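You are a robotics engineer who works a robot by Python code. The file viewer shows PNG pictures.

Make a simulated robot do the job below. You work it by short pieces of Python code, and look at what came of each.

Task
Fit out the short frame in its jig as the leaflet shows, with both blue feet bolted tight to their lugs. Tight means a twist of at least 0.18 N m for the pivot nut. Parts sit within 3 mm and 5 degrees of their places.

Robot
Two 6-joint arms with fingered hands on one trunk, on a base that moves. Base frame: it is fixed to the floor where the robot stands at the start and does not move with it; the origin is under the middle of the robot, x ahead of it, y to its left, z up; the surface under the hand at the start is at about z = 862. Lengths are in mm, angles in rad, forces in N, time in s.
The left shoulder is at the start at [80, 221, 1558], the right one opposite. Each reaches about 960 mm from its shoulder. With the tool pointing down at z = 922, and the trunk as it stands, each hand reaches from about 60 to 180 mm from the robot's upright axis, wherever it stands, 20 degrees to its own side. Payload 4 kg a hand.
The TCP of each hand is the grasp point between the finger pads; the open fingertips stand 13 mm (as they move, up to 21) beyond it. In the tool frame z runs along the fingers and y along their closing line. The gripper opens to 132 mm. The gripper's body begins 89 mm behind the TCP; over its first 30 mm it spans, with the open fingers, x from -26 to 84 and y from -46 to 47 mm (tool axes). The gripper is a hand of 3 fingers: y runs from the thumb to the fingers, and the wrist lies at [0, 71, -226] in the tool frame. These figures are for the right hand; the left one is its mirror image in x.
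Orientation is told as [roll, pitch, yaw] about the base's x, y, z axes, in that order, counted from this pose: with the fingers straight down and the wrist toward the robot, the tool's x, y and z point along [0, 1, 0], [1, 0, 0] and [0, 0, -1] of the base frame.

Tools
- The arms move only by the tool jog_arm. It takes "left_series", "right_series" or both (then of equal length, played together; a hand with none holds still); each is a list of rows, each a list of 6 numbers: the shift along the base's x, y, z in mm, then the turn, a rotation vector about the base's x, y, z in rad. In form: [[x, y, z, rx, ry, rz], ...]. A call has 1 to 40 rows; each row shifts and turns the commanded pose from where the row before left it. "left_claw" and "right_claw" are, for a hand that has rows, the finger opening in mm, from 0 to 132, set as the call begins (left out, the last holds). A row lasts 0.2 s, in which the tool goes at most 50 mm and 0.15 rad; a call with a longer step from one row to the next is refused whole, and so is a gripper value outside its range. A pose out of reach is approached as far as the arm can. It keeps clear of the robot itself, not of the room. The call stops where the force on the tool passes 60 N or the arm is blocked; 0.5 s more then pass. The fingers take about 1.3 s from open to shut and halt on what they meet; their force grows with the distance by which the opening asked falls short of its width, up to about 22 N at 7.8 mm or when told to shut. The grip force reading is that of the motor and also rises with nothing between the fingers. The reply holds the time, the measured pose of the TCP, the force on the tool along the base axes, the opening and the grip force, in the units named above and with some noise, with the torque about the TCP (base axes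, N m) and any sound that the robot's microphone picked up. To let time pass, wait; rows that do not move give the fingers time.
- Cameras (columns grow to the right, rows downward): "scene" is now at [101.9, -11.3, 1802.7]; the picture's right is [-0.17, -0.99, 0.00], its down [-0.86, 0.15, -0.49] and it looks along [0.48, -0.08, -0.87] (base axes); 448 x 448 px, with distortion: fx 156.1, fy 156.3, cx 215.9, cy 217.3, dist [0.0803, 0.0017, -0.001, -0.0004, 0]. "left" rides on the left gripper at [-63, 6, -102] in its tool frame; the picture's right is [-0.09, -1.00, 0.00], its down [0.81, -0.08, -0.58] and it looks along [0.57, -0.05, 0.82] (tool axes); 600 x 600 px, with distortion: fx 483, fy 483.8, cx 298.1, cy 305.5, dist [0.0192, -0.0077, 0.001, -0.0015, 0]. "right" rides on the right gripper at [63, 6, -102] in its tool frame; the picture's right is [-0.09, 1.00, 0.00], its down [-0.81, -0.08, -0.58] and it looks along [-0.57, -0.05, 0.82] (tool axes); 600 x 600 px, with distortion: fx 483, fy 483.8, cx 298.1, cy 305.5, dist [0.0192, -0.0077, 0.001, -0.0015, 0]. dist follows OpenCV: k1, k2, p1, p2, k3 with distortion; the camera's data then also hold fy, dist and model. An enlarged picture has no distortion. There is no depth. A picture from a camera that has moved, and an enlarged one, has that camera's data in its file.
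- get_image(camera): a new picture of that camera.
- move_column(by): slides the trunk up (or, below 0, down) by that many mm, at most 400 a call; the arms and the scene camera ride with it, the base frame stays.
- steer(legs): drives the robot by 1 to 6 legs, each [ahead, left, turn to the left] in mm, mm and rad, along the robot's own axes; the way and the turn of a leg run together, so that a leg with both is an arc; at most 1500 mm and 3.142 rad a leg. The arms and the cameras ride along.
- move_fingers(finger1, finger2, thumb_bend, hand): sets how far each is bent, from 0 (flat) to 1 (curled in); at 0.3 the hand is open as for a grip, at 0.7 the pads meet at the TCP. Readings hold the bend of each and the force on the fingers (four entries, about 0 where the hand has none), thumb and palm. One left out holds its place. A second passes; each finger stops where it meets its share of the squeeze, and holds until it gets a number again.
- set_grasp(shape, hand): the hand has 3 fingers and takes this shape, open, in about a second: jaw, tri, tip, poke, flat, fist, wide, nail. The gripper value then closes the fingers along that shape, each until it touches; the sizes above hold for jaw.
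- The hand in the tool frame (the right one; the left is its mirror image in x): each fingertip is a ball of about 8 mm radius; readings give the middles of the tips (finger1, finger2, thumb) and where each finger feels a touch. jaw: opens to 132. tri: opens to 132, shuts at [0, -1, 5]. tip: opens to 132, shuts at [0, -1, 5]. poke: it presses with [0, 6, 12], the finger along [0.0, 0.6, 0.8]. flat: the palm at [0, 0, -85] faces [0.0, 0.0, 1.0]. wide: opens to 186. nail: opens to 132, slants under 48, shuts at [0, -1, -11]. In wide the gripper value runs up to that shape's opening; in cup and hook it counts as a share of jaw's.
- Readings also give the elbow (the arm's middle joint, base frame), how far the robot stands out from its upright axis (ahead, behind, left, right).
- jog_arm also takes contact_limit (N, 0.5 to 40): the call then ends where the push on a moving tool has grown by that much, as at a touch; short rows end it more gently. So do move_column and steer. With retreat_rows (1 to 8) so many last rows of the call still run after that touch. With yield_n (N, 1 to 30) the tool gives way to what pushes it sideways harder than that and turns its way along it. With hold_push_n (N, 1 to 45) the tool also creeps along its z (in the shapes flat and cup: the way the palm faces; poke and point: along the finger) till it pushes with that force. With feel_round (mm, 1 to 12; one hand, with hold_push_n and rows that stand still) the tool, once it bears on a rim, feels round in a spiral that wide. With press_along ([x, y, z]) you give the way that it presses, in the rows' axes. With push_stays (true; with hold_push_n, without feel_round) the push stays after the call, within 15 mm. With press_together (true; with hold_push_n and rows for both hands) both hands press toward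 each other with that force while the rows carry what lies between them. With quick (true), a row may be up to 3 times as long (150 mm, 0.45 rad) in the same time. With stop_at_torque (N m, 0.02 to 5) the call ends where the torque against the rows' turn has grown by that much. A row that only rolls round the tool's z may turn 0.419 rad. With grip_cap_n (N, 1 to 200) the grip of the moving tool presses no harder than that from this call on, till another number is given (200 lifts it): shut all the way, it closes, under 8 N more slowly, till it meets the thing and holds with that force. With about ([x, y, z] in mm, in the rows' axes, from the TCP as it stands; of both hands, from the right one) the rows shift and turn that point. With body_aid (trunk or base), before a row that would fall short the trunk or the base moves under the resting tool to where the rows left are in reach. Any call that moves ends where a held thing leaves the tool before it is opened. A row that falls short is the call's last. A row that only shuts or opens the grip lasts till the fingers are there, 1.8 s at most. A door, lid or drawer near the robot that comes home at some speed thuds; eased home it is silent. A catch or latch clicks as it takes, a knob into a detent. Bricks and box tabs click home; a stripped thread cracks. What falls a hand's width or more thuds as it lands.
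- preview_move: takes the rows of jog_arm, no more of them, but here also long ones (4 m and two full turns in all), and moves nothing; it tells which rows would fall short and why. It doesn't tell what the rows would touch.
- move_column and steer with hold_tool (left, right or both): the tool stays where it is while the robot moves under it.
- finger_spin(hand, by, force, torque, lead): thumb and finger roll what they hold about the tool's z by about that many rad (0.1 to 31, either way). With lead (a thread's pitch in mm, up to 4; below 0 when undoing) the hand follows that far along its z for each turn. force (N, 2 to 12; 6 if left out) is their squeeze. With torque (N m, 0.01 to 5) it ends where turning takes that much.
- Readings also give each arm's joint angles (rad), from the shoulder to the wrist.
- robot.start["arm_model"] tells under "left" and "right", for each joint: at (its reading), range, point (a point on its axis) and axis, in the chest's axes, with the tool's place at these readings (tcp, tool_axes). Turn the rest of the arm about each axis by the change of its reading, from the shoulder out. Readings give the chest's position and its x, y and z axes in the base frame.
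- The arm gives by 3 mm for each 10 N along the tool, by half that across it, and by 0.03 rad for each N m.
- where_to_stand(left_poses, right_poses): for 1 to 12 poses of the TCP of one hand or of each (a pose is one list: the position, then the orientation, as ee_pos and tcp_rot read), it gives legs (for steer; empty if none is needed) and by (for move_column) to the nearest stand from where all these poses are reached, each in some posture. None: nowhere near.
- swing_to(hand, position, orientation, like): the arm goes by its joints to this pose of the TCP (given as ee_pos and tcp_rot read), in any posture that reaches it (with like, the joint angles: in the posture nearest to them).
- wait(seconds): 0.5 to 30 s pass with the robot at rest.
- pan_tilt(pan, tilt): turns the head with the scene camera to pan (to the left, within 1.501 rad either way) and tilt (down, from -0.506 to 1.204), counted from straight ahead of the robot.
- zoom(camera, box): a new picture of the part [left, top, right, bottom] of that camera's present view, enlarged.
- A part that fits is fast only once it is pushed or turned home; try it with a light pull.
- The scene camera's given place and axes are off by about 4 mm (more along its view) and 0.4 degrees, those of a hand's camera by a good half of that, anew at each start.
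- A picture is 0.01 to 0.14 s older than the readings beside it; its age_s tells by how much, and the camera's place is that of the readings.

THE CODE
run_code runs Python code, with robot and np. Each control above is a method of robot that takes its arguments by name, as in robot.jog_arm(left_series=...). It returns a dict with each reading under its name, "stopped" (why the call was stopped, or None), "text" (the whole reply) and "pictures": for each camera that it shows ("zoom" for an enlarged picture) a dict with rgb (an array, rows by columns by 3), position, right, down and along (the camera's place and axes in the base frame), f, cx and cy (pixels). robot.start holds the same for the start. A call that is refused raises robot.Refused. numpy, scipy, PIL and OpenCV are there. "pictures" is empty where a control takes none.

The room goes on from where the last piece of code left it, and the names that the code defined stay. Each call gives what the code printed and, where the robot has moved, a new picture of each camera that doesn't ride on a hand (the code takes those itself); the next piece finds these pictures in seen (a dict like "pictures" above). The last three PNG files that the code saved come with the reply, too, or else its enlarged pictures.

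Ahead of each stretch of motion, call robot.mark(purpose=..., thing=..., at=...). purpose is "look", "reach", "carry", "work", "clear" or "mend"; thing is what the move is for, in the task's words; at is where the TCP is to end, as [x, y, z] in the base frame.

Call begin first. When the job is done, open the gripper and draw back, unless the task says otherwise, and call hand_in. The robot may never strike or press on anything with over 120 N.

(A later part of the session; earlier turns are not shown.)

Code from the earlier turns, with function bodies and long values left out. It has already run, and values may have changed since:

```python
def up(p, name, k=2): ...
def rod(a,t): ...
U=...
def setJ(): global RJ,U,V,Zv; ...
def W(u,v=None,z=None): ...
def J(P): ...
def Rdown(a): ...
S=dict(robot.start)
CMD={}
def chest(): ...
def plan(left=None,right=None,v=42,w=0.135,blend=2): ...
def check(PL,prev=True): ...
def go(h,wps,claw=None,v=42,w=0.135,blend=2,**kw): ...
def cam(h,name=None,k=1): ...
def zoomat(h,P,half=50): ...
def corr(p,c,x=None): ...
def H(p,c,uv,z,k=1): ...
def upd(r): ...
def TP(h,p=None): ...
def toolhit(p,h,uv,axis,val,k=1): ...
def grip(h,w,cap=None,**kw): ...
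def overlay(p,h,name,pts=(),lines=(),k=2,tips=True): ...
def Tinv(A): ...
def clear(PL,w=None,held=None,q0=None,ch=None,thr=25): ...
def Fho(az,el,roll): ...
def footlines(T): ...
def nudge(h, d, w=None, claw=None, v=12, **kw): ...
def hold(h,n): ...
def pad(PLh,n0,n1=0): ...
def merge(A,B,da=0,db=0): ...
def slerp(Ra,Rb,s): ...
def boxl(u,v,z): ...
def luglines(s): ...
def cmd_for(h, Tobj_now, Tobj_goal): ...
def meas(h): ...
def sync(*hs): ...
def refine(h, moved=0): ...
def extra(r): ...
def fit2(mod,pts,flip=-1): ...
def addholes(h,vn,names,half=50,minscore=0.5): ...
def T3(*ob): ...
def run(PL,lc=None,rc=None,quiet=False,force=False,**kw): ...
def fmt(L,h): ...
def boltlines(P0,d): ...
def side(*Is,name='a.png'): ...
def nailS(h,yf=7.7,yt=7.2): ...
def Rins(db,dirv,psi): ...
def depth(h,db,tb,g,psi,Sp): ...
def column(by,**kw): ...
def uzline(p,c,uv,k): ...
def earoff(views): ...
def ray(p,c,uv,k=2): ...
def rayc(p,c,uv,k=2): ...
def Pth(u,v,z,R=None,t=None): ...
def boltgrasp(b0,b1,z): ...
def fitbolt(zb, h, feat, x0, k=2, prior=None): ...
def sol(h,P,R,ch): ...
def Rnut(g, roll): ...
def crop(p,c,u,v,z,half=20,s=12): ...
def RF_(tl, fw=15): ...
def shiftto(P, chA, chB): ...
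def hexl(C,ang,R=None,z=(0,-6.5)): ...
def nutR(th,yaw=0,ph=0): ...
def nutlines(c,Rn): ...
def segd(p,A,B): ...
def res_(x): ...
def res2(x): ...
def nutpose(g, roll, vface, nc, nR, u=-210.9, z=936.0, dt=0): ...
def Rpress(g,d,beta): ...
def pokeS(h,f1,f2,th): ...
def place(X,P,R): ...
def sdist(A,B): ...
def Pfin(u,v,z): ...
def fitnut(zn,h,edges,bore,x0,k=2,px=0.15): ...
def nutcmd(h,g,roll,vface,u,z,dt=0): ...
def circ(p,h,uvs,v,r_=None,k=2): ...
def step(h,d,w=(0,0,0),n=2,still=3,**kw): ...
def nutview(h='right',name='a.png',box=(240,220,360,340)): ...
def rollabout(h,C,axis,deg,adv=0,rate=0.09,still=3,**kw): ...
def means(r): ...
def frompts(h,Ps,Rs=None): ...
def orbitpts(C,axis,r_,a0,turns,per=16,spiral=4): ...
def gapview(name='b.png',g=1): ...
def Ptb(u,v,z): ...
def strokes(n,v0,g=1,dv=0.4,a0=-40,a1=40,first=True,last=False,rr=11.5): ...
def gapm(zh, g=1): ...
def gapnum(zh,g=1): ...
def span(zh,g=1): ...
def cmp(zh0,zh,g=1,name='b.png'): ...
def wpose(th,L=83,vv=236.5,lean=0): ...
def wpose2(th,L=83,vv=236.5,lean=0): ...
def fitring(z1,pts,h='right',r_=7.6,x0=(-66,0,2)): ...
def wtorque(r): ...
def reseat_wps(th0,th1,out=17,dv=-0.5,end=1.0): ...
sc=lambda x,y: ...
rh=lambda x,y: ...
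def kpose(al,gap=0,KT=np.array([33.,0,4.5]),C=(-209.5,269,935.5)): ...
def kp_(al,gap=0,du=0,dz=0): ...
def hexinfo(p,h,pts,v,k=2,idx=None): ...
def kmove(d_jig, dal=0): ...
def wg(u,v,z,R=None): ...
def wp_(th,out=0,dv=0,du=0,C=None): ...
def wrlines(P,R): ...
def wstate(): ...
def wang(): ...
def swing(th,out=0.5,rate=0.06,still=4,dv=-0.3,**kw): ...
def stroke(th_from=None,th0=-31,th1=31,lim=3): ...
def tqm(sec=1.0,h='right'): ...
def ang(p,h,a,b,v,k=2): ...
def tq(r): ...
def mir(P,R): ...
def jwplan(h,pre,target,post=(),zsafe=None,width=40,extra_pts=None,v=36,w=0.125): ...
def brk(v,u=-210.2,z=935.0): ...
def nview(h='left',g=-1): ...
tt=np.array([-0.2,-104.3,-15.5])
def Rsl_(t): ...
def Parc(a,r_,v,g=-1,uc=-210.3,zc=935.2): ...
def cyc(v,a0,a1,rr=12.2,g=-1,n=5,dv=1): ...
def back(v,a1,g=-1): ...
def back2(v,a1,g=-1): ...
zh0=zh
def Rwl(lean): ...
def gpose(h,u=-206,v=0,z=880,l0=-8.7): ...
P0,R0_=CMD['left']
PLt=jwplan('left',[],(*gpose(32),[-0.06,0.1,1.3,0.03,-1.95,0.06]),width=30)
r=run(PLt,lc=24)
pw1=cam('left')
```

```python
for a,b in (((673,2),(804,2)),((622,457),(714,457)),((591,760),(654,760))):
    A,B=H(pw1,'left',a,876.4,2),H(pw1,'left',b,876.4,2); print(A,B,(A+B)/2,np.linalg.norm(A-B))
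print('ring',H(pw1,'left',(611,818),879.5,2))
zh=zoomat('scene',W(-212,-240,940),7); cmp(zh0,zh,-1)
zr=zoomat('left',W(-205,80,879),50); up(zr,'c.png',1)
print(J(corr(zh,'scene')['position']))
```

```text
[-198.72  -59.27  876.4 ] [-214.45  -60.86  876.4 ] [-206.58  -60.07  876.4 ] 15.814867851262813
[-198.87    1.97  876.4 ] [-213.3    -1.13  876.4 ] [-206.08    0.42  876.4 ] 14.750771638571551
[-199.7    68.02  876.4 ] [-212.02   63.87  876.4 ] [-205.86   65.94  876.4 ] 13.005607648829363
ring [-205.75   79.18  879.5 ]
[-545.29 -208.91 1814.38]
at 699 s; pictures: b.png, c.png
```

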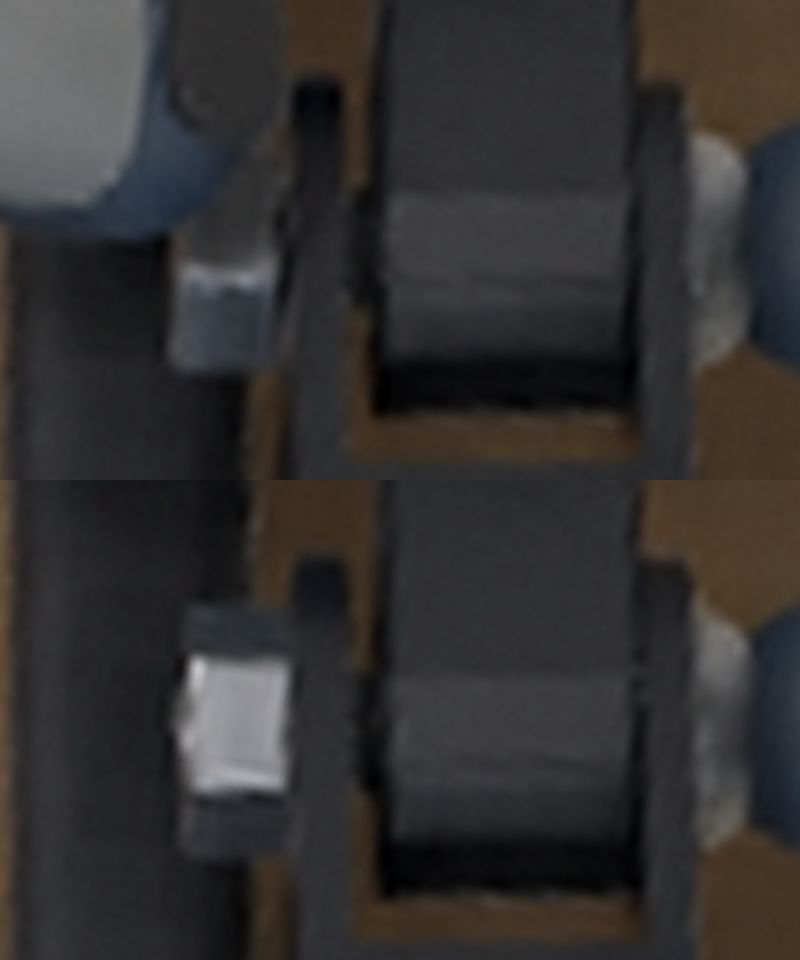

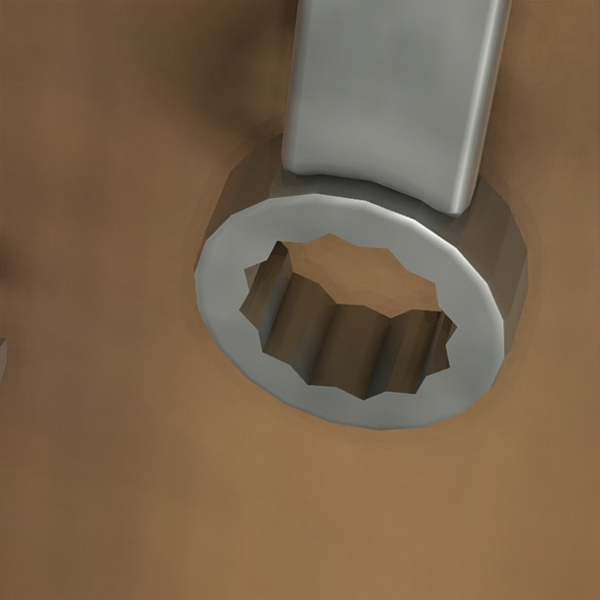

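```python
pts=[(275,240),(329,233),(388,249),(436,285),(457,327),(450,367),(416,393),(363,400),(308,385),(262,349),(239,308),(244,269)]
b=fitring(zr,pts,'left',r_=7.63,x0=(80,0,33)); P,R=TP('left',zr); print(b[0],J(P+R@b[1][:3]),(R@b[2])@RJ)
```

```text
6.691469440734291 [-205.94   78.69  881.14] [-0.01 -0.01 -1.  ]
at 699 s; pictures: none, as the robot has not moved
```

```python
G=lambda h:gpose(h,u=-206.2,v=0,z=880.4)
r=go('left',[G(20),G(10),G(0)],v=14,blend=1,contact_limit=4)
P,R=TP('left'); print([J(P+R@np.array(t)).round(1) for t in S['left_fingertips']])
pw2=cam('left'); overlay(pw2,'left','a.png',lines=[[W(-213.3,v,876.4) for v in(-60,60)],[W(-198.9,v,876.4) for v in(-60,60)]],pts=[W(-206,0,877.4),W(-205.75,79.2,879.5)],k=2)
```

```text
left J [-206.5     2.4   880.49] err [-0.3   2.4   0.09] rot err [0.24 0.13 0.12] F [-0.21 -0.06 -0.2 ] T [-0.02  0.    0.02] w 23.7 g 0.0 [0.0, 0.1, 0.0, 0.0, 0.0, 0.1] q [-0.07  0.06  1.38  0.04 -1.98  0.07]
 t 700.8 stopped: None
[array([-185.9,   -9.3,  878.1]), array([-186.7,   14.5,  878.3]), array([-226.5,    2.8,  873.1])]
at 701 s; pictures: scene, a.png
```

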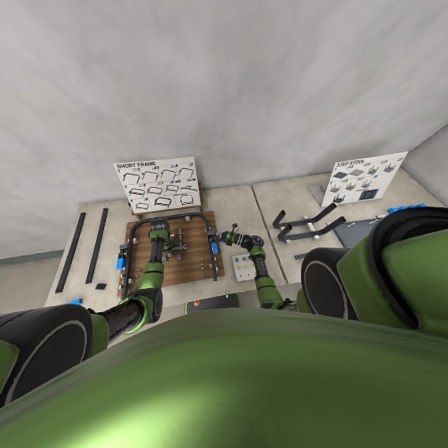

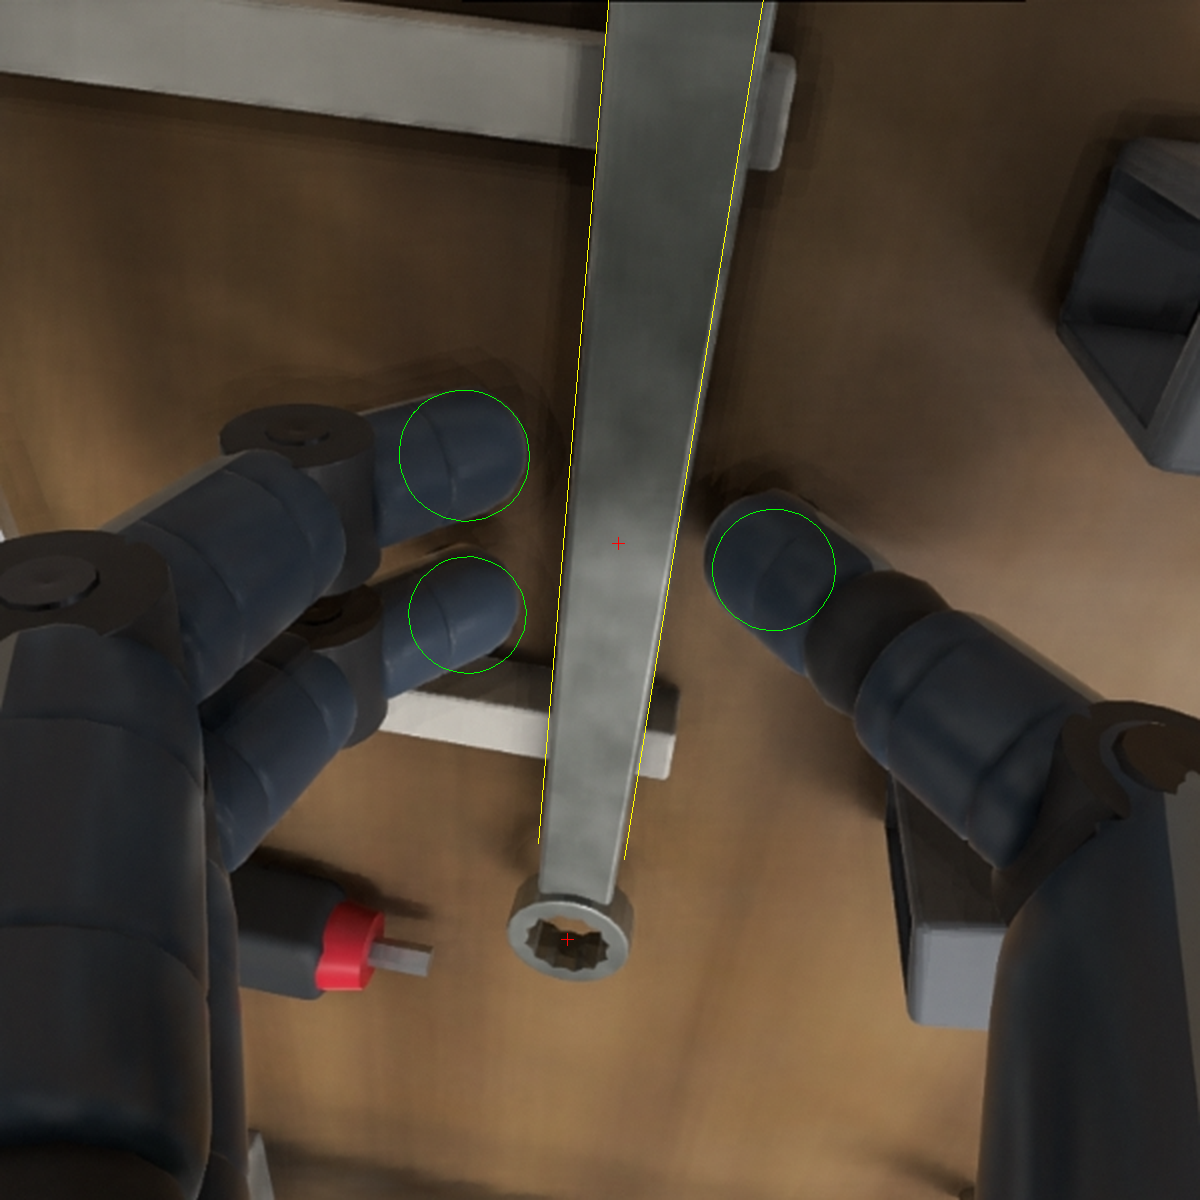

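```python
r=grip('left',0,cap=12)
P,R=TP('left'); print([J(P+R@np.array(t)).round(1) for t in S['left_fingertips']],S['left_touch'])
pw3=cam('left'); overlay(pw3,'left','a.png',pts=[W(-206,0,877.4),W(-205.75,79.2,879.5)],k=2)
zr=zoomat('left',W(-205,80,879),50); up(zr,'c.png',1)
```

```text
left J [-205.02    0.66  879.42] err [ 0.92 -0.46 -1.31] rot err [ 0.15  0.08 -0.08] F [-0.42  0.48  0.6 ] T [ 0.02 -0.02  0.  ] w 10.9 g 12.6 [5.5, 5.4, 0.0, 0.1, 10.9, 0.0] q [-0.07  0.06  1.38  0.04 -1.98  0.07]
 t 702.0 stopped: None
   > left_mean force: [-0.19, -0.11, 0.02]
   > right_mean force: [0.9, -7.56, 1.52]
   tips [[-11.4, 12.8, 4.7], [12.8, 12.8, 4.7], [0.4, -14.3, 2.7]]
[array([-191.7,  -10.7,  876.6]), array([-191.7,   13.5,  876.7]), array([-218.8,    1.1,  874.6])] [[-11.6, 6.8, 3.9], [11.7, 7.8, 4.1], [-0.5, -6.8, 3.5]]
at 702 s; pictures: scene, a.png, c.png
```

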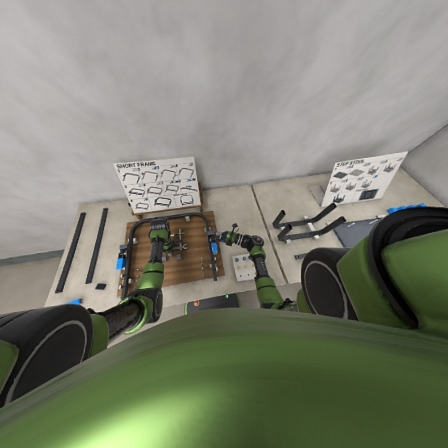

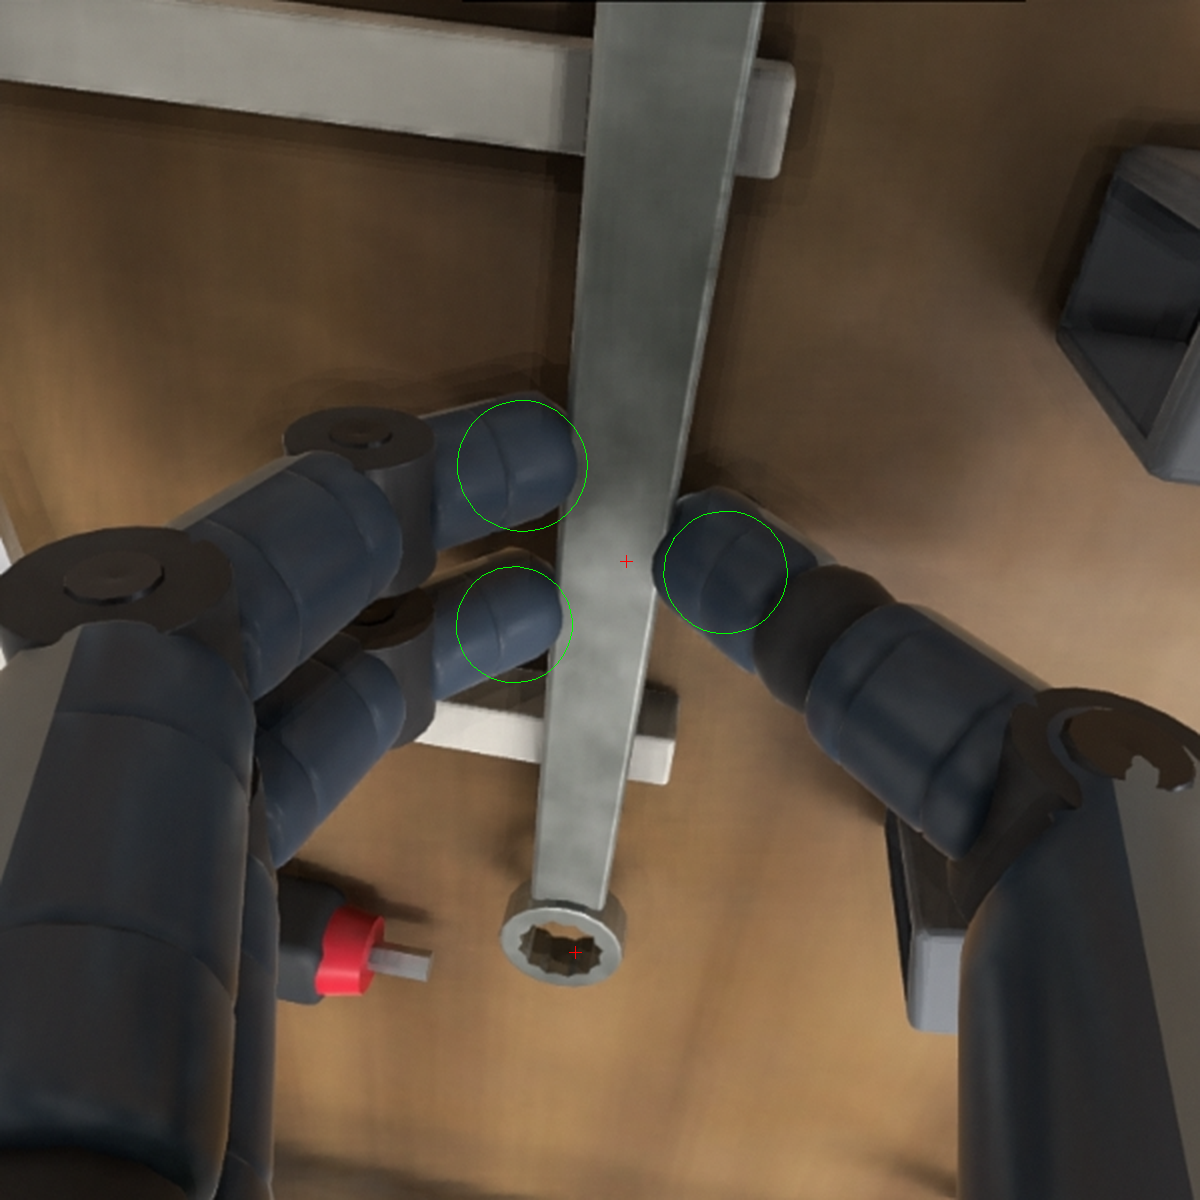

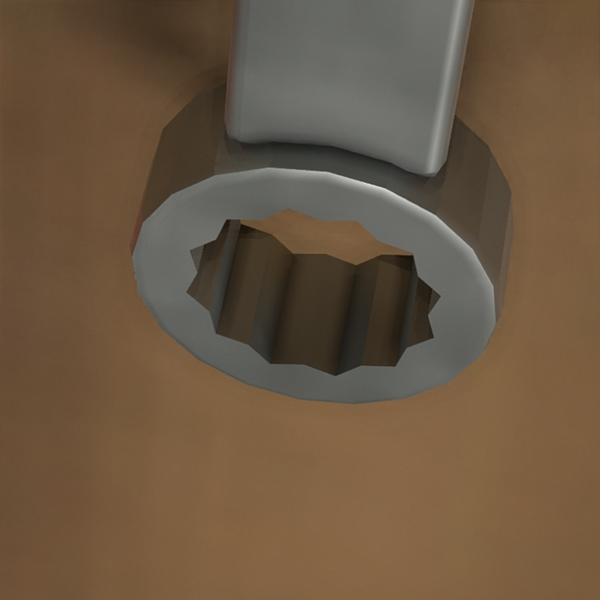

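```python
pts=[(226,219),(287,208),(358,222),(413,252),(441,296),(434,339),(396,367),(335,376),(270,364),(215,333),(186,292),(190,251)]
b=fitring(zr,pts,'left',r_=7.63,x0=(80,0,0)); P,R=TP('left',zr); print(b[0],b[1][:3],b[2],J(P+R@b[1][:3]),(R@b[2])@RJ)
for uv in ((597,2),(765,2),(534,890),(607,900)): print(toolhit(pw3,'left',uv,2,3.3,2))
print('ring on rails',R.T@(W(H(pw3,'left',(562,945),879.5,2))-P))
```

```text
5.02720620427919 [78.47  1.77  0.38] [-0.   -0.13  0.99] [-203.16   79.14  879.67] [ 0.01  0.   -1.  ]
[-60.6    7.93   3.3 ]
[-62.01  -7.68   3.3 ]
[66.61  7.19  3.3 ]
[68.04 -5.32  3.3 ]
ring on rails [77.15  1.62  0.52]
at 702 s; pictures: none, as the robot has not moved
```

```python
WNl=np.array([-85.4,0.0,3.8]); nWl=np.array([0,-0.13,0.99]); nWl/=np.linalg.norm(nWl)
exl=np.array([-1,-0.006,-0.003]); exl-=nWl*(exl@nWl); exl/=np.linalg.norm(exl); eyl=np.cross(exl,nWl); eyl*=np.sign(eyl[1])
JDl=exl*np.cos(np.radians(15))+eyl*np.sin(np.radians(15)); JNl=np.cross(nWl,JDl); JNl*=np.sign(JNl[1])
CNr=np.array([-209.9,-236.2,935.2])
def wl(th,out=0,dv=0,du=0,dz=0):
    s=np.sin(np.radians(th))*U+np.cos(np.radians(th))*Zv
    A=np.array([-exl,nWl,np.cross(-exl,nWl)]).T; B=np.array([s,-V,np.cross(s,-V)]).T; R=B@A.T
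    return W(CNr+[du,dv,dz])-R@(WNl+JDl*out),R
def wlang():
    x=-(meas('left')[1]@exl)@RJ; return np.degrees(np.arctan2(x[0],x[2]))
def wlstate():
    P,R=TP('left'); N=J(P+R@WNl); d=W(N)-W(CNr); print('open end',N.round(1),'out %.1f'%(-(d@(R@JDl))),'side %.1f'%(d@(R@JNl)),'th %.1f'%wlang(),S['left_touch'],S['left_finger forces'],S['left_width'])
def wllines(P,R):
    L=[]
    for dz in(-2.75,2.75):
        c=WNl+nWl*dz; L.append([P+R@(c+JDl*a+JNl*b) for a,b in[(9,6.7),(-3.5,6.7),(-7.5,0),(-3.5,-6.7),(9,-6.7)]])
        L.append([P+R@(c-JDl*3.5+14*(JDl*np.cos(a)+JNl*np.sin(a))) for a in np.linspace(0.5,5.78,30)])
    return L
WPl=np.array([[x,y,4.] for x in(-97,-70,-30,10,50,89) for y in(-13,13)])
for th,out in ((-3.4,30),(-3.4,0),(12,16),(-48,0),(-48,16)):
    P,R=wl(th,out); print(th,out,J(P).round(1),(R@JDl)@RJ,sol('left',P,R,chest())[:1],'wrist',J(P+R@[0,71,-226]).round(0))
G=lambda h:gpose(h,u=-205.6,v=0.6,z=880.2)
PLw=jwplan('left',[G(8),G(20),G(40)],(*wl(-3.4,42,dv=12),[-0.12,-0.11,1.26,-1.16,0.85,-0.58]),post=[wl(-3.4,30,0),wl(-3.4,20,0)],width=14,extra_pts=WPl,zsafe=935)
check(PLw,prev=False)
Wsph=np.array([[x,0,4,r_] for x,r_ in((-82,14),(-60,8),(-45,8),(-30,8),(-15,8),(15,8),(30,8),(45,8),(60,8),(78,11))],float)
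clear(PLw,w={'left':12},held={'left':Wsph})
print([ (J(P+R@WNl).round(0)) for P,R in zip(PLw['left'][1][::2],PLw['left'][2][::2])])
print([ (J(P+R@np.array([78,1,4.5])).round(0)) for P,R in zip(PLw['left'][1][::2],PLw['left'][2][::2])])
```

```text
-3.4 30 [-207.9 -232.4 1049.9] [-0.2   0.   -0.98] [[-0.09, -0.08, 1.33, -1.31, 0.97, -0.46, 'm1.03']] wrist [-249.    1. 1048.]
-3.4 0 [-213.9 -232.4 1020.5] [-0.2   0.   -0.98] [[-0.09, -0.05, 1.2, -1.24, 1.0, -0.57, 'm1.01']] wrist [-255.    1. 1018.]
12 16 [-183.9 -232.4 1032.8] [-0.45  0.   -0.89] [[-0.08, -0.0, 1.22, -1.46, 0.94, -0.16, 'm1.07']] wrist [-224.    1. 1042.]
-48 0 [-272.7 -232.4  993.1] [ 0.54  0.   -0.84] [[-0.1, -0.07, 1.02, -0.95, 1.44, -1.51, 'm0.57']] wrist [-300.    1.  963.]
-48 16 [-281.4 -232.4 1006.5] [ 0.54  0.   -0.84] [[-0.11, -0.12, 1.12, -0.95, 1.41, -1.47, 'm0.60']] wrist [-309.    1.  976.]
left 30 rows ok
left 30 rows; end q [-0.09 -0.07  1.29 -1.28  0.98 -0.49] min margin 0.02@0 max err 0.000 dq 0.14
left near: {'table': (11, 0), 'board': (0, 0), 'legR': (22, 30), 'bow': (24, 11), 'boxR': (5, 30), 'lugR': (0, 30), 'tools': (-14, 0), 'footR': (18, 30), 'earR': (-3, 30)}
arm-arm min -2 at row 28 of 30
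[array([-205.,  -84.,  877.]), array([-198.,  -83.,  912.]), array([-143.,  -68.,  923.]), array([-96., -51., 930.]), array([-58., -38., 941.]), array([-34., -34., 951.]), array([-21., -39., 959.]), array([-10., -53., 978.]), array([ -7., -75., 995.]), array([ -14., -102., 1007.]), array([ -31., -132., 1014.]), array([ -58., -162., 1014.]), array([ -94., -189., 1008.]), array([-139., -210.,  996.]), array([-189., -223.,  980.]), array([-206., -236.,  955.])]
[array([-204.,   79.,  877.]), array([-196.,   80.,  913.]), array([-138.,   95.,  936.]), array([-85., 110., 959.]), array([-41., 117., 989.]), array([ -10.,  113., 1019.]), array([  11.,   94., 1048.]), array([  25.,   65., 1085.]), array([  29.,   26., 1119.]), array([  20.,  -21., 1145.]), array([  -2.,  -71., 1163.]), array([ -36., -120., 1170.]), array([ -81., -164., 1168.]), array([-136., -199., 1159.]), array([-196., -221., 1143.]), array([-216., -237., 1118.])]
at 702 s; pictures: scene
```

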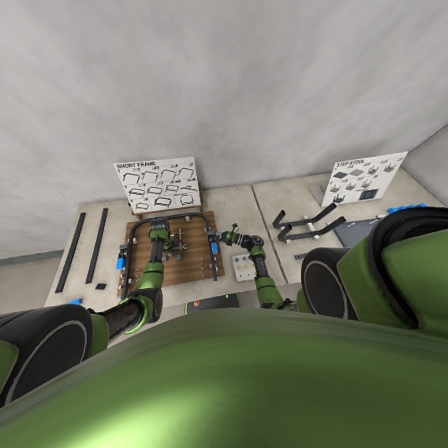

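```python
Pr,Rr=TP('right')
for nm,t in (('thumb tip',[0,20,-16.5]),('thumb dist',[0,-4,-14]),('thumb knuckle',[0,-32,-33]),('thumb base',[0,-30,-92]),('cam',[68,6,-108]),('body',[0,-18,-115])):
    print(nm,J(Pr+Rr@np.array(t,float)).round(0))
for th in (8,-3.4,-25,-50):
    P,R=wl(th,0); print(th,[J(P+R@np.array(t)).round(0) for t in S['left_fingertips']],sol('left',P,R,chest())[1:])
pr=cam('right'); print(toolhit(pr,'right',(117,355),0,10),toolhit(pr,'right',(305,340),0,0))
PLw=jwplan('left',[G(8),G(20),G(40)],(*wl(-3.4,42,dv=12),[-0.1,-0.1,1.3,1.85,-0.97,2.65]),post=[wl(-3.4,30,0),wl(-3.4,20,0)],width=14,extra_pts=WPl)
check(PLw,prev=False)
clear(PLw,w={'left':12},held={'left':Wsph})
print([ (J(P+R@WNl).round(0)) for P,R in zip(PLw['left'][1][::2],PLw['left'][2][::2])])
print([ (J(P+R@np.array([78,1,4.5])).round(0)) for P,R in zip(PLw['left'][1][::2],PLw['left'][2][::2])])
```

```text
thumb tip [-207. -288.  960.]
thumb dist [-201. -272.  977.]
thumb knuckle [-205. -269. 1011.]
thumb base [-233. -310. 1043.]
cam [-188. -373. 1034.]
body [-246. -332. 1047.]
8 [array([-212., -235., 1010.]), array([-208., -235., 1034.]), array([-183., -237., 1018.])] [[-0.09, -0.02, 1.19, 1.77, -0.95, 2.83, 'm0.17']]
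-3.4 [array([-227., -235., 1008.]), array([-228., -235., 1033.]), array([-200., -237., 1022.])] [[-0.09, -0.05, 1.2, 1.9, -1.0, 2.57, 'm0.43']]
-25 [array([-252., -235.,  997.]), array([-262., -235., 1019.]), array([-233., -237., 1019.])] [[-0.1, -0.09, 1.16, 2.1, -1.17, 2.1, 'm0.77']]
-50 [array([-275., -235.,  973.]), array([-293., -235.,  989.]), array([-266., -237., 1002.])] [[-0.1, -0.06, 1.0, 2.2, -1.47, 1.59, 'm0.54']]
[ 10.   -30.29 -36.85] [ -0.     1.67 -24.34]
left 34 rows ok
left 34 rows; end q [-0.09 -0.07  1.29  1.86 -0.98  2.65] min margin 0.02@0 max err 0.000 dq 0.14
left near: {'table': (11, 0), 'board': (0, 0), 'legR': (22, 34), 'boxR': (5, 34), 'lugR': (0, 34), 'tools': (-14, 0), 'footR': (18, 34), 'earR': (-3, 34)}
arm-arm min 0 at row 34 of 34
[array([-205.,  -84.,  877.]), array([-200.,  -86.,  912.]), array([-160.,  -99.,  931.]), array([-124., -107.,  947.]), array([ -92., -113.,  966.]), array([ -71., -115.,  980.]), array([ -64., -117.,  982.]), array([ -66., -120.,  976.]), array([ -76., -125.,  965.]), array([ -89., -132.,  956.]), array([-101., -143.,  953.]), array([-109., -156.,  958.]), array([-121., -172.,  964.]), array([-136., -187.,  969.]), array([-155., -201.,  972.]), array([-176., -213.,  974.]), array([-197., -223.,  975.]), array([-206., -236.,  955.])]
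[array([-204.,   79.,  877.]), array([-202.,   77.,  911.]), array([-194.,   61.,  917.]), array([-191.,   39.,  918.]), array([-188.,   12.,  923.]), array([-191.,  -18.,  927.]), array([-204.,  -51.,  930.]), array([-220.,  -86.,  934.]), array([-238., -119.,  942.]), array([-251., -152.,  958.]), array([-257., -182.,  982.]), array([-253., -208., 1017.]), array([-247., -227., 1052.]), array([-240., -238., 1084.]), array([-232., -241., 1110.]), array([-223., -238., 1129.]), array([-214., -228., 1137.]), array([-216., -237., 1118.])]
at 702 s; pictures: scene
```

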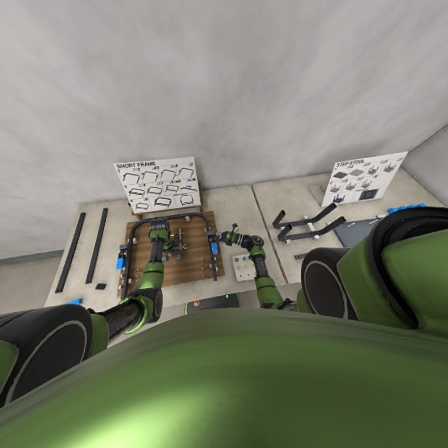

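```python
PLw=jwplan('left',[G(8),G(20),G(40)],(*wl(-3.4,50,dv=18,du=-8),[-0.1,-0.1,1.3,1.85,-0.97,2.65]),post=[wl(-3.4,30,0),wl(-3.4,16,0)],width=14,extra_pts=WPl)
print([ (J(P+R@WNl).round(0)) for P,R in zip(PLw['left'][1][-10:],PLw['left'][2][-10:])])
robot.mark(purpose='carry',thing='wrench to the right pivot nut',at=[float(x) for x in wl(-3.4,16)[0]])
r=run(PLw); wlstate()
pw4=cam('left'); P,R=TP('left')
z4=zoomat('left',P+R@np.array([78,1.7,0.4]),50); 
zs_=zoomat('scene',W(-208,-240,950),14)
I=overlay(zs_,'scene',None,lines=wllines(P,R),pts=[W(CNr)],k=2); I.save('a.png'); side(pw4,z4,name='c.png')
```

```text
left 34 rows ok
[array([-134., -174.,  973.]), array([-143., -182.,  976.]), array([-152., -189.,  978.]), array([-163., -196.,  979.]), array([-173., -202.,  981.]), array([-184., -208.,  982.]), array([-195., -213.,  983.]), array([-204., -220.,  980.]), array([-206., -233.,  962.]), array([-207., -236.,  951.])]
left J [-211.25 -232.24 1034.82] err [-0.53  0.19 -1.36] rot err [ 0.4  -0.07  0.19] F [-0.81  0.04 -0.1 ] T [-0.03  0.04  0.  ] w 10.9 g 12.5 [5.1, 5.7, 0.0, 0.0, 10.8, 0.0] q [-0.09 -0.08  1.29  1.86 -0.98  2.63]
 t 709.4 stopped: None
open end [-207.1 -235.4  949.5] out 14.6 side 0.1 th -3.4 [[-12.3, 6.7, 4.8], [11.4, 6.8, 5.1], [-0.1, -8.1, 3.9]] [5.1, 5.7, 0.0, 0.0, 10.8, 0.0] 10.9
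at 709 s; pictures: scene, a.png, c.png
```

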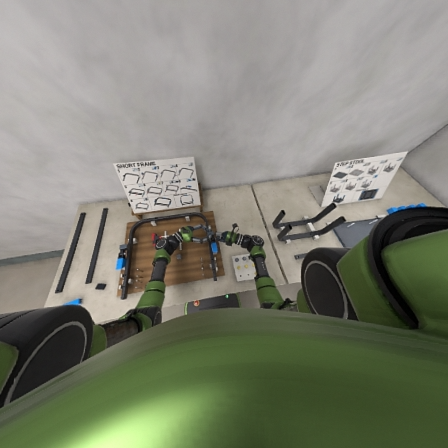

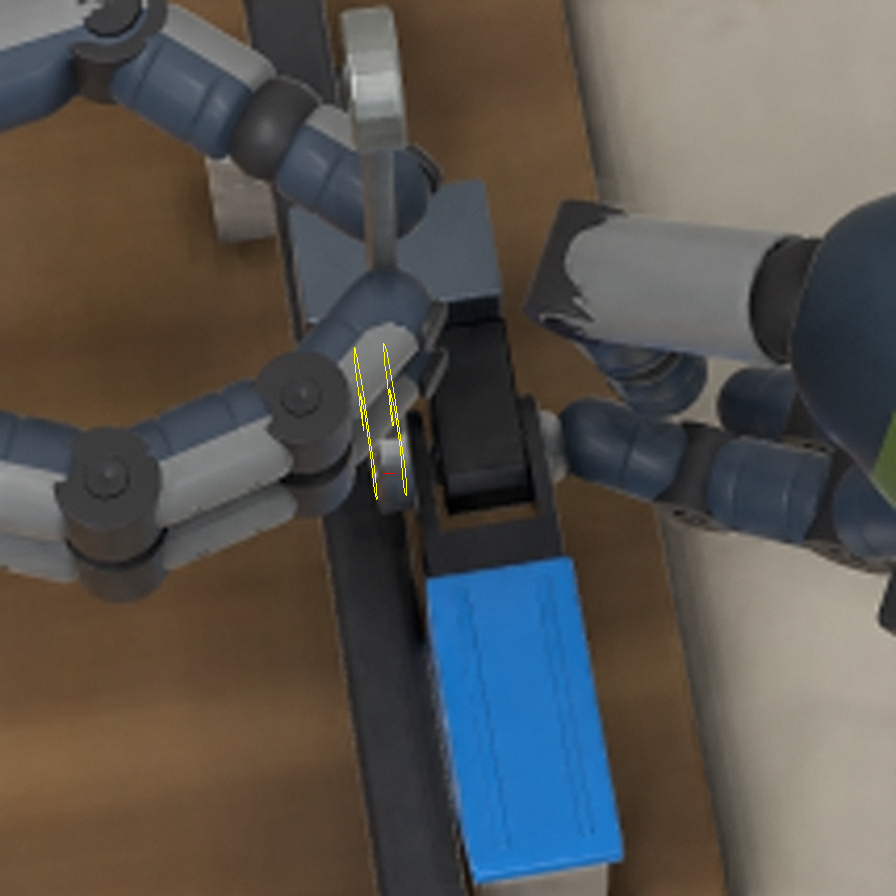

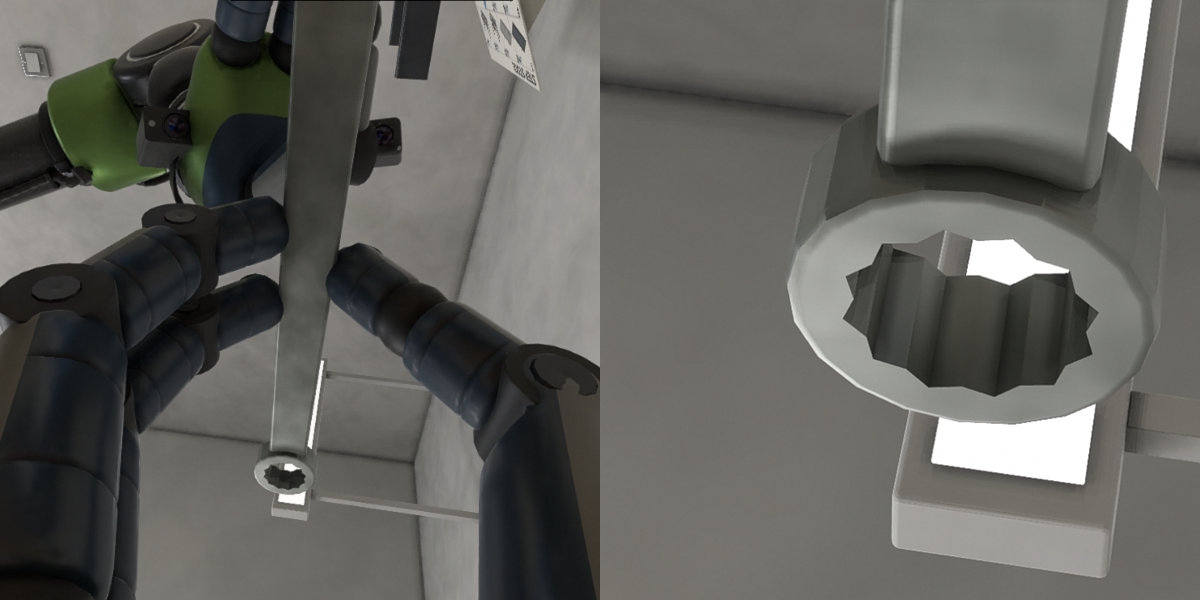

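```python
pts=[(279,243),(344,230),(412,239),(469,269),(499,313),(492,356),(457,386),(395,396),(326,387),(271,359),(243,319),(246,277)]
b=fitring(z4,pts,'left',r_=7.63,x0=(80,0,0)); print(b[0],b[1][:3],b[2])
for uv in ((294,1),(378,1),(270,445),(305,450)): print(toolhit(pw4,'left',uv,2,3.3,1))
zh=zoomat('scene',W(-212,-240,940),7); cmp(zh0,zh,-1)
pr=cam('right'); overlay(pr,'right','a.png',lines=wllines(*TP('left')),pts=[W(CNr)],k=2,tips=False)
```

```text
17.10062296191024 [78.13  0.22 -0.39] [ 0.   -0.1   0.99]
[-60.49   8.72   3.3 ]
[-61.9  -6.9   3.3]
[66.65  6.1   3.3 ]
[68.12 -5.93  3.3 ]
at 709 s; pictures: b.png, a.png
```

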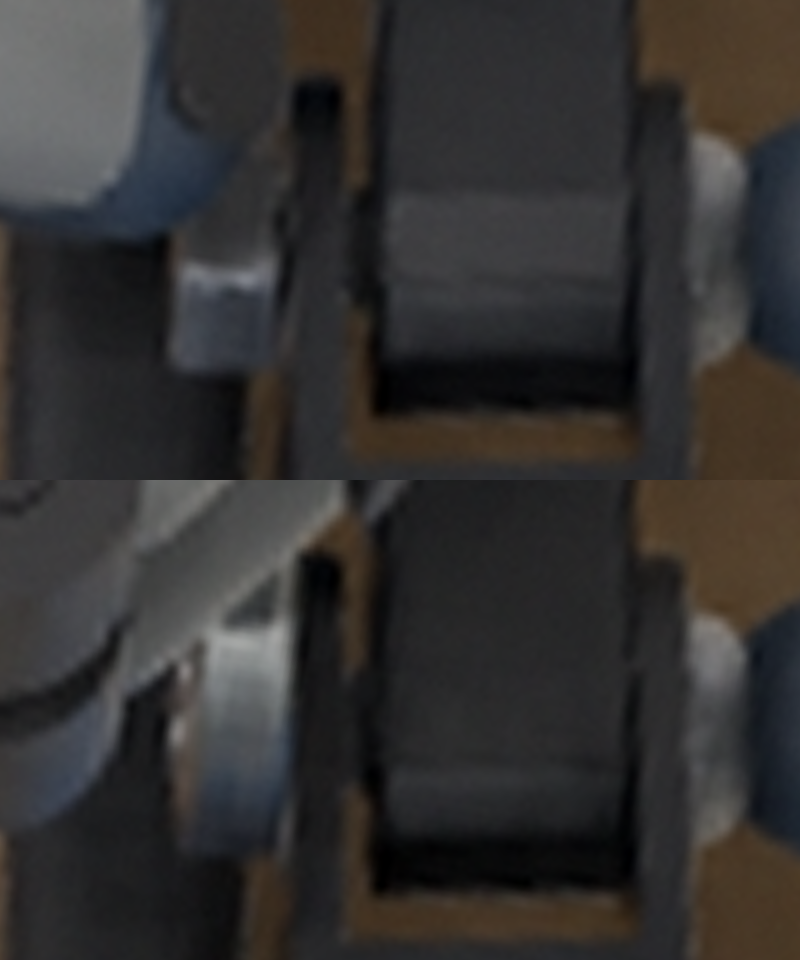

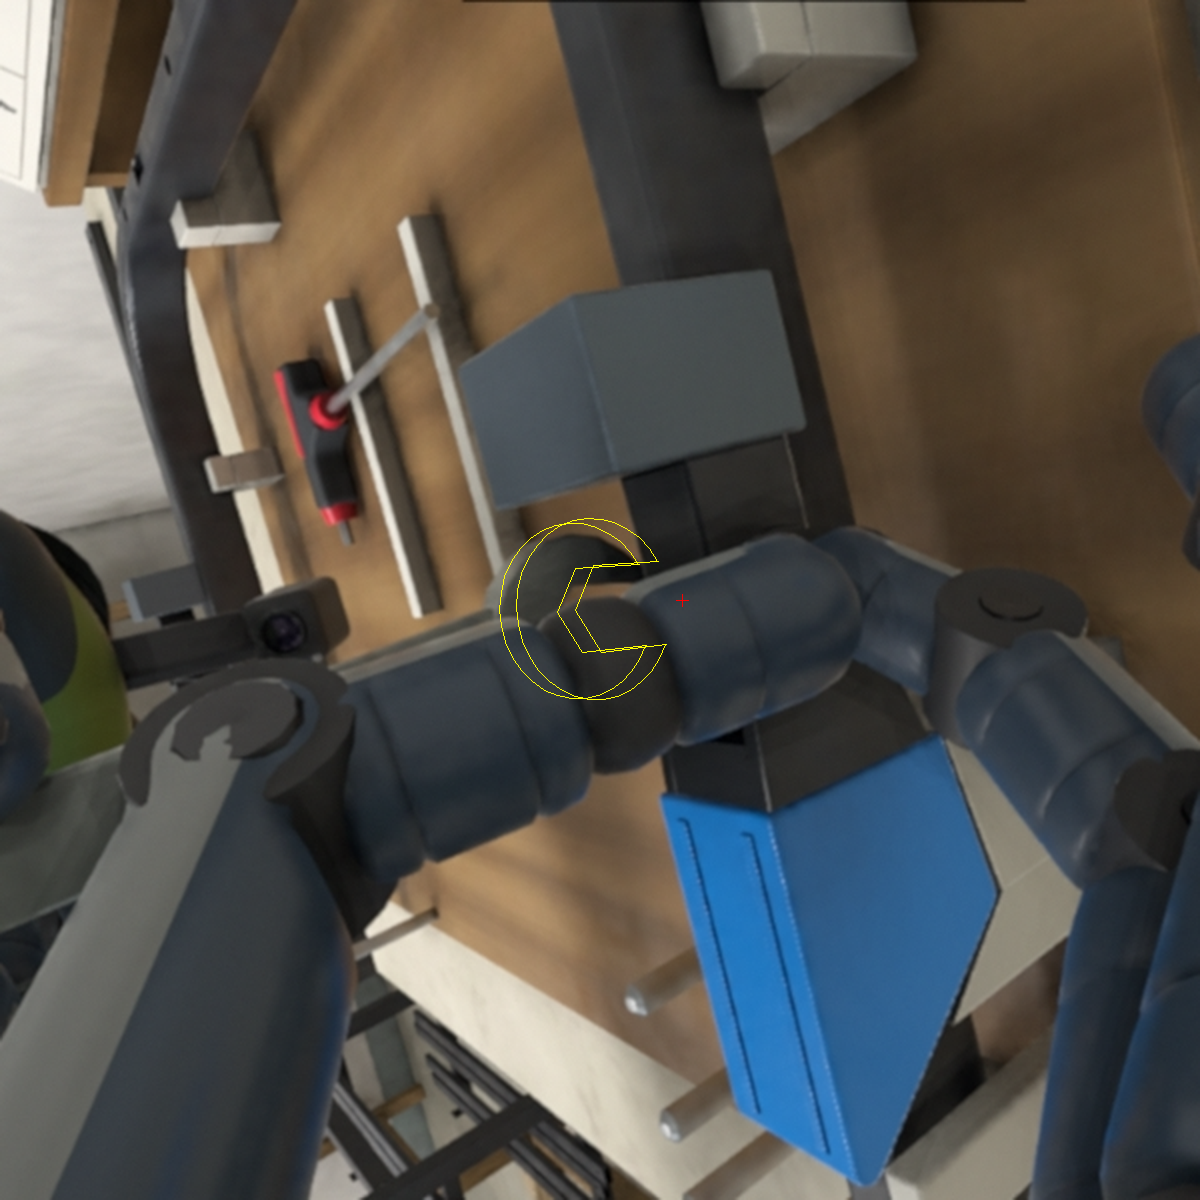

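```python
def setwl(WN_,ex,n):
    global WNl,nWl,exl,eyl,JDl,JNl
    WNl=np.array(WN_,float); nWl=np.array(n,float); nWl/=np.linalg.norm(nWl)
    exl=np.array(ex,float); exl-=nWl*(exl@nWl); exl/=np.linalg.norm(exl); eyl=np.cross(exl,nWl); eyl*=np.sign(eyl[1])
    JDl=exl*np.cos(np.radians(15))+eyl*np.sin(np.radians(15)); JNl=np.cross(nWl,JDl); JNl*=np.sign(JNl[1])
setwl([-85.3,1.2,5.3],[-1,0.007,0.01],[0.01,-0.10,0.99]); CNr=np.array([-209.8,-236.5,935.2])
def withstill(PL,n=3):
    return {h:(rows+[[0]*6]*n,np.vstack([Ps,[Ps[-1]]*n]),np.concatenate([Rs,[Rs[-1]]*n])) for h,(rows,Ps,Rs) in PL.items()}
def ltq(r):
    F=np.array(r['left_mean force']) if 'left_mean force' in r else np.array(S['left_contact_force']); P,R=TP('left'); T=np.array(S['left_torque'])
    print('F',(F@RJ).round(2),'lever torque %.3f'%(np.cross(P-W(CNr),F)@V/1000),'Ttcp %.3f'%(T@V),'| right',np.round(np.array(r.get('right_mean force',S['right_contact_force']))@RJ,1),S['right_finger forces'][1],'t',S['time_s'],r['stopped'])
robot.mark(purpose='work',thing='right pivot nut',at=[float(x) for x in wl(-48,1)[0]])
r=run(withstill(plan(left=[wl(-3.4,13),wl(-3.4,1.5)],v=4,w=0.06,blend=0.5),2),quiet=True,contact_limit=2.5)
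ltq(r); wlstate()
zh0=zh; zh=zoomat('scene',W(-212,-240,940),7); cmp(zh0,zh,-1)
```

```text
F [-0.07  0.13 -0.34] lever torque -0.007 Ttcp -0.010 | right [ 0.6 -6.4  1. ] 9.2 t 711.2 None
open end [-210.  -236.6  936.8] out 1.5 side 0.5 th -3.4 [[-12.4, 7.2, 4.1], [11.4, 7.0, 5.2], [0.3, -7.2, 3.7]] [5.5, 5.6, 0.1, 0.0, 11.1, 0.0] 10.9
at 711 s; pictures: scene, b.png
```

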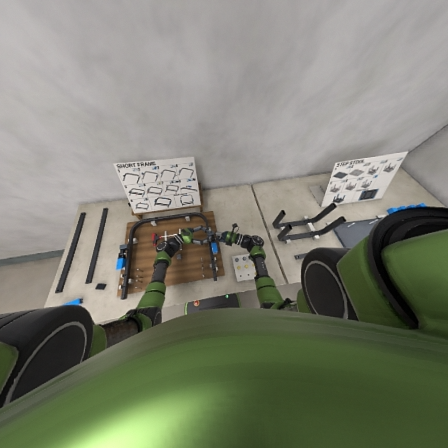

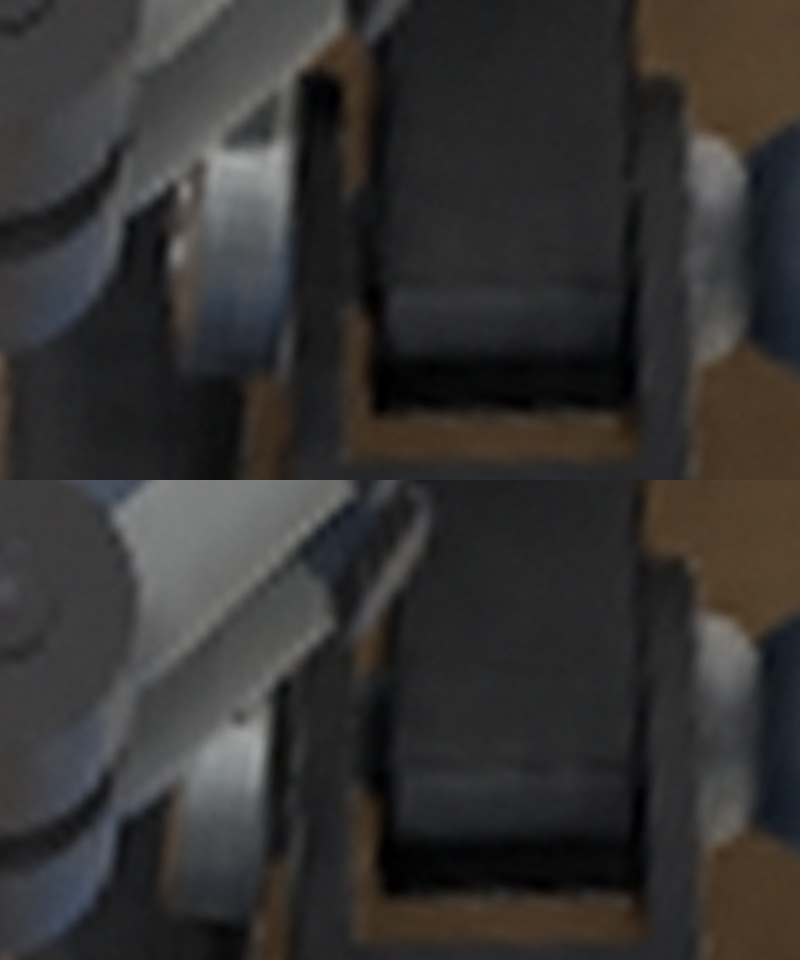

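```python
CNr[1]=-236.9
def lswing(th0,th1,out=0.7,lim=3,pre=(),w=0.06,still=4):
    wps=list(pre)+[wl(t,out) for t in np.linspace(th0,th1,max(3,int(abs(th1-th0)/6)+2))[1:]]
    r=run(withstill(plan(left=wps,v=4.5,w=w,blend=0.5),still),quiet=True,contact_limit=lim)
    ltq(r); wlstate(); extra(r); return r
r=lswing(-3.4,-50)
zh0=zh; zh=zoomat('scene',W(-212,-240,940),7); cmp(zh0,zh,-1)
```

```text
F [ 0.4  -0.27 -1.22] lever torque -0.056 Ttcp 0.007 | right [-0.  -7.7  1.3] 6.1 t 716.0 None
open end [-209.2 -235.2  936.4] out 0.7 side -1.2 th -50.0 [[-12.3, 7.3, 3.8], [11.1, 6.4, 4.1], [0.9, -7.9, 3.9]] [6.2, 5.7, 0.1, 0.0, 11.3, 0.1] 10.9
   > left_mean force: [0.44, -0.2, -1.22]
   > right_mean force: [1.31, -7.57, 1.33]
at 716 s; pictures: scene, b.png
```

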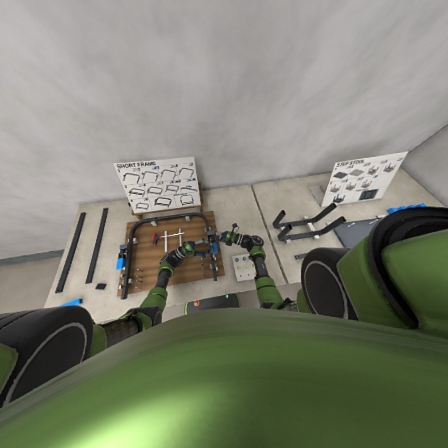

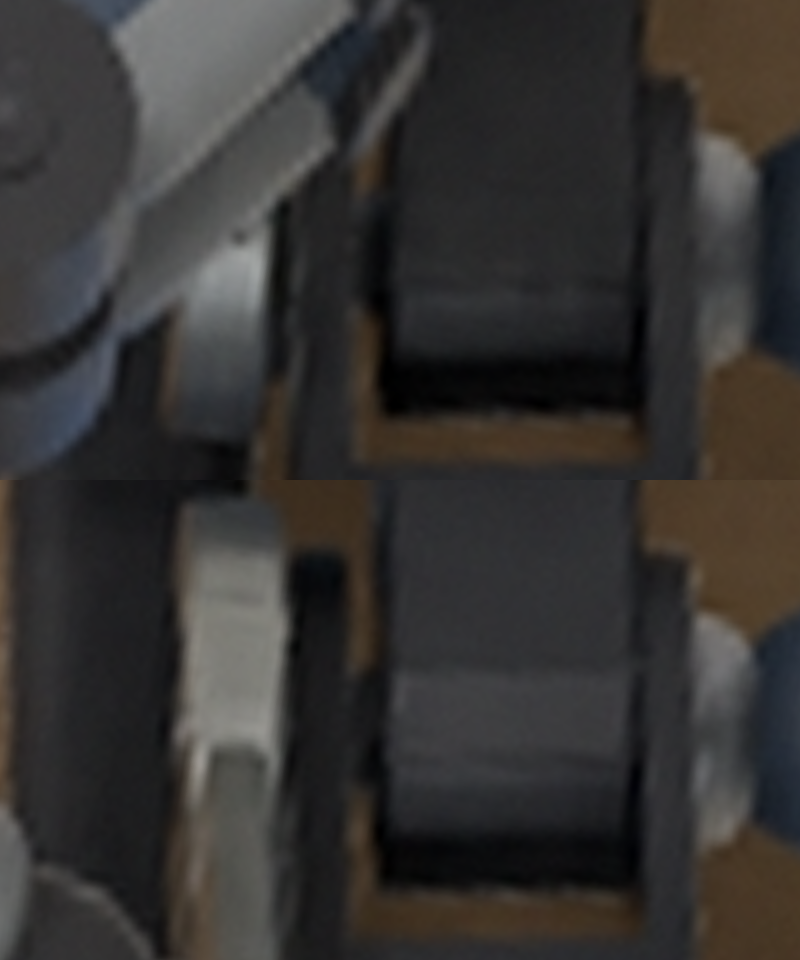

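```python
def lstroke(th_from,th0=11.5,th1=-49,lim=3):
    wps=[wl(th_from+1,9),wl(th_from+3,16)]+[wl(t,16.5) for t in np.linspace(th_from+9,th0-9,5)]+[wl(th0,14.3)]
    r=go('left',wps,v=14,w=0.135,blend=1,quiet=True)
    if r['stopped']: print(r['stopped']); return r
    return lswing(th0,th1,pre=[wl(th0,4),wl(th0-1,0.9)],lim=lim)
r=lstroke(-50)
zh0=zh; zh=zoomat('scene',W(-212,-240,940),7); cmp(zh0,zh,-1)
```

```text
F [ 1.   -0.09 -0.11] lever torque 0.051 Ttcp 0.002 | right [-0.4 -4.8  0.7] 6.4 t 725.0 None
open end [-211.6 -236.2  936.4] out 2.0 side 0.9 th -48.9 [[-11.8, 7.0, 5.4], [10.8, 5.8, 5.2], [0.0, -8.1, 5.4]] [5.2, 5.4, 0.2, 0.0, 11.1, 0.0] 10.0
   > left_mean force: [1.0, 0.08, -0.11]
   > right_mean force: [0.43, -4.76, 0.7]
at 725 s; pictures: scene, b.png
```

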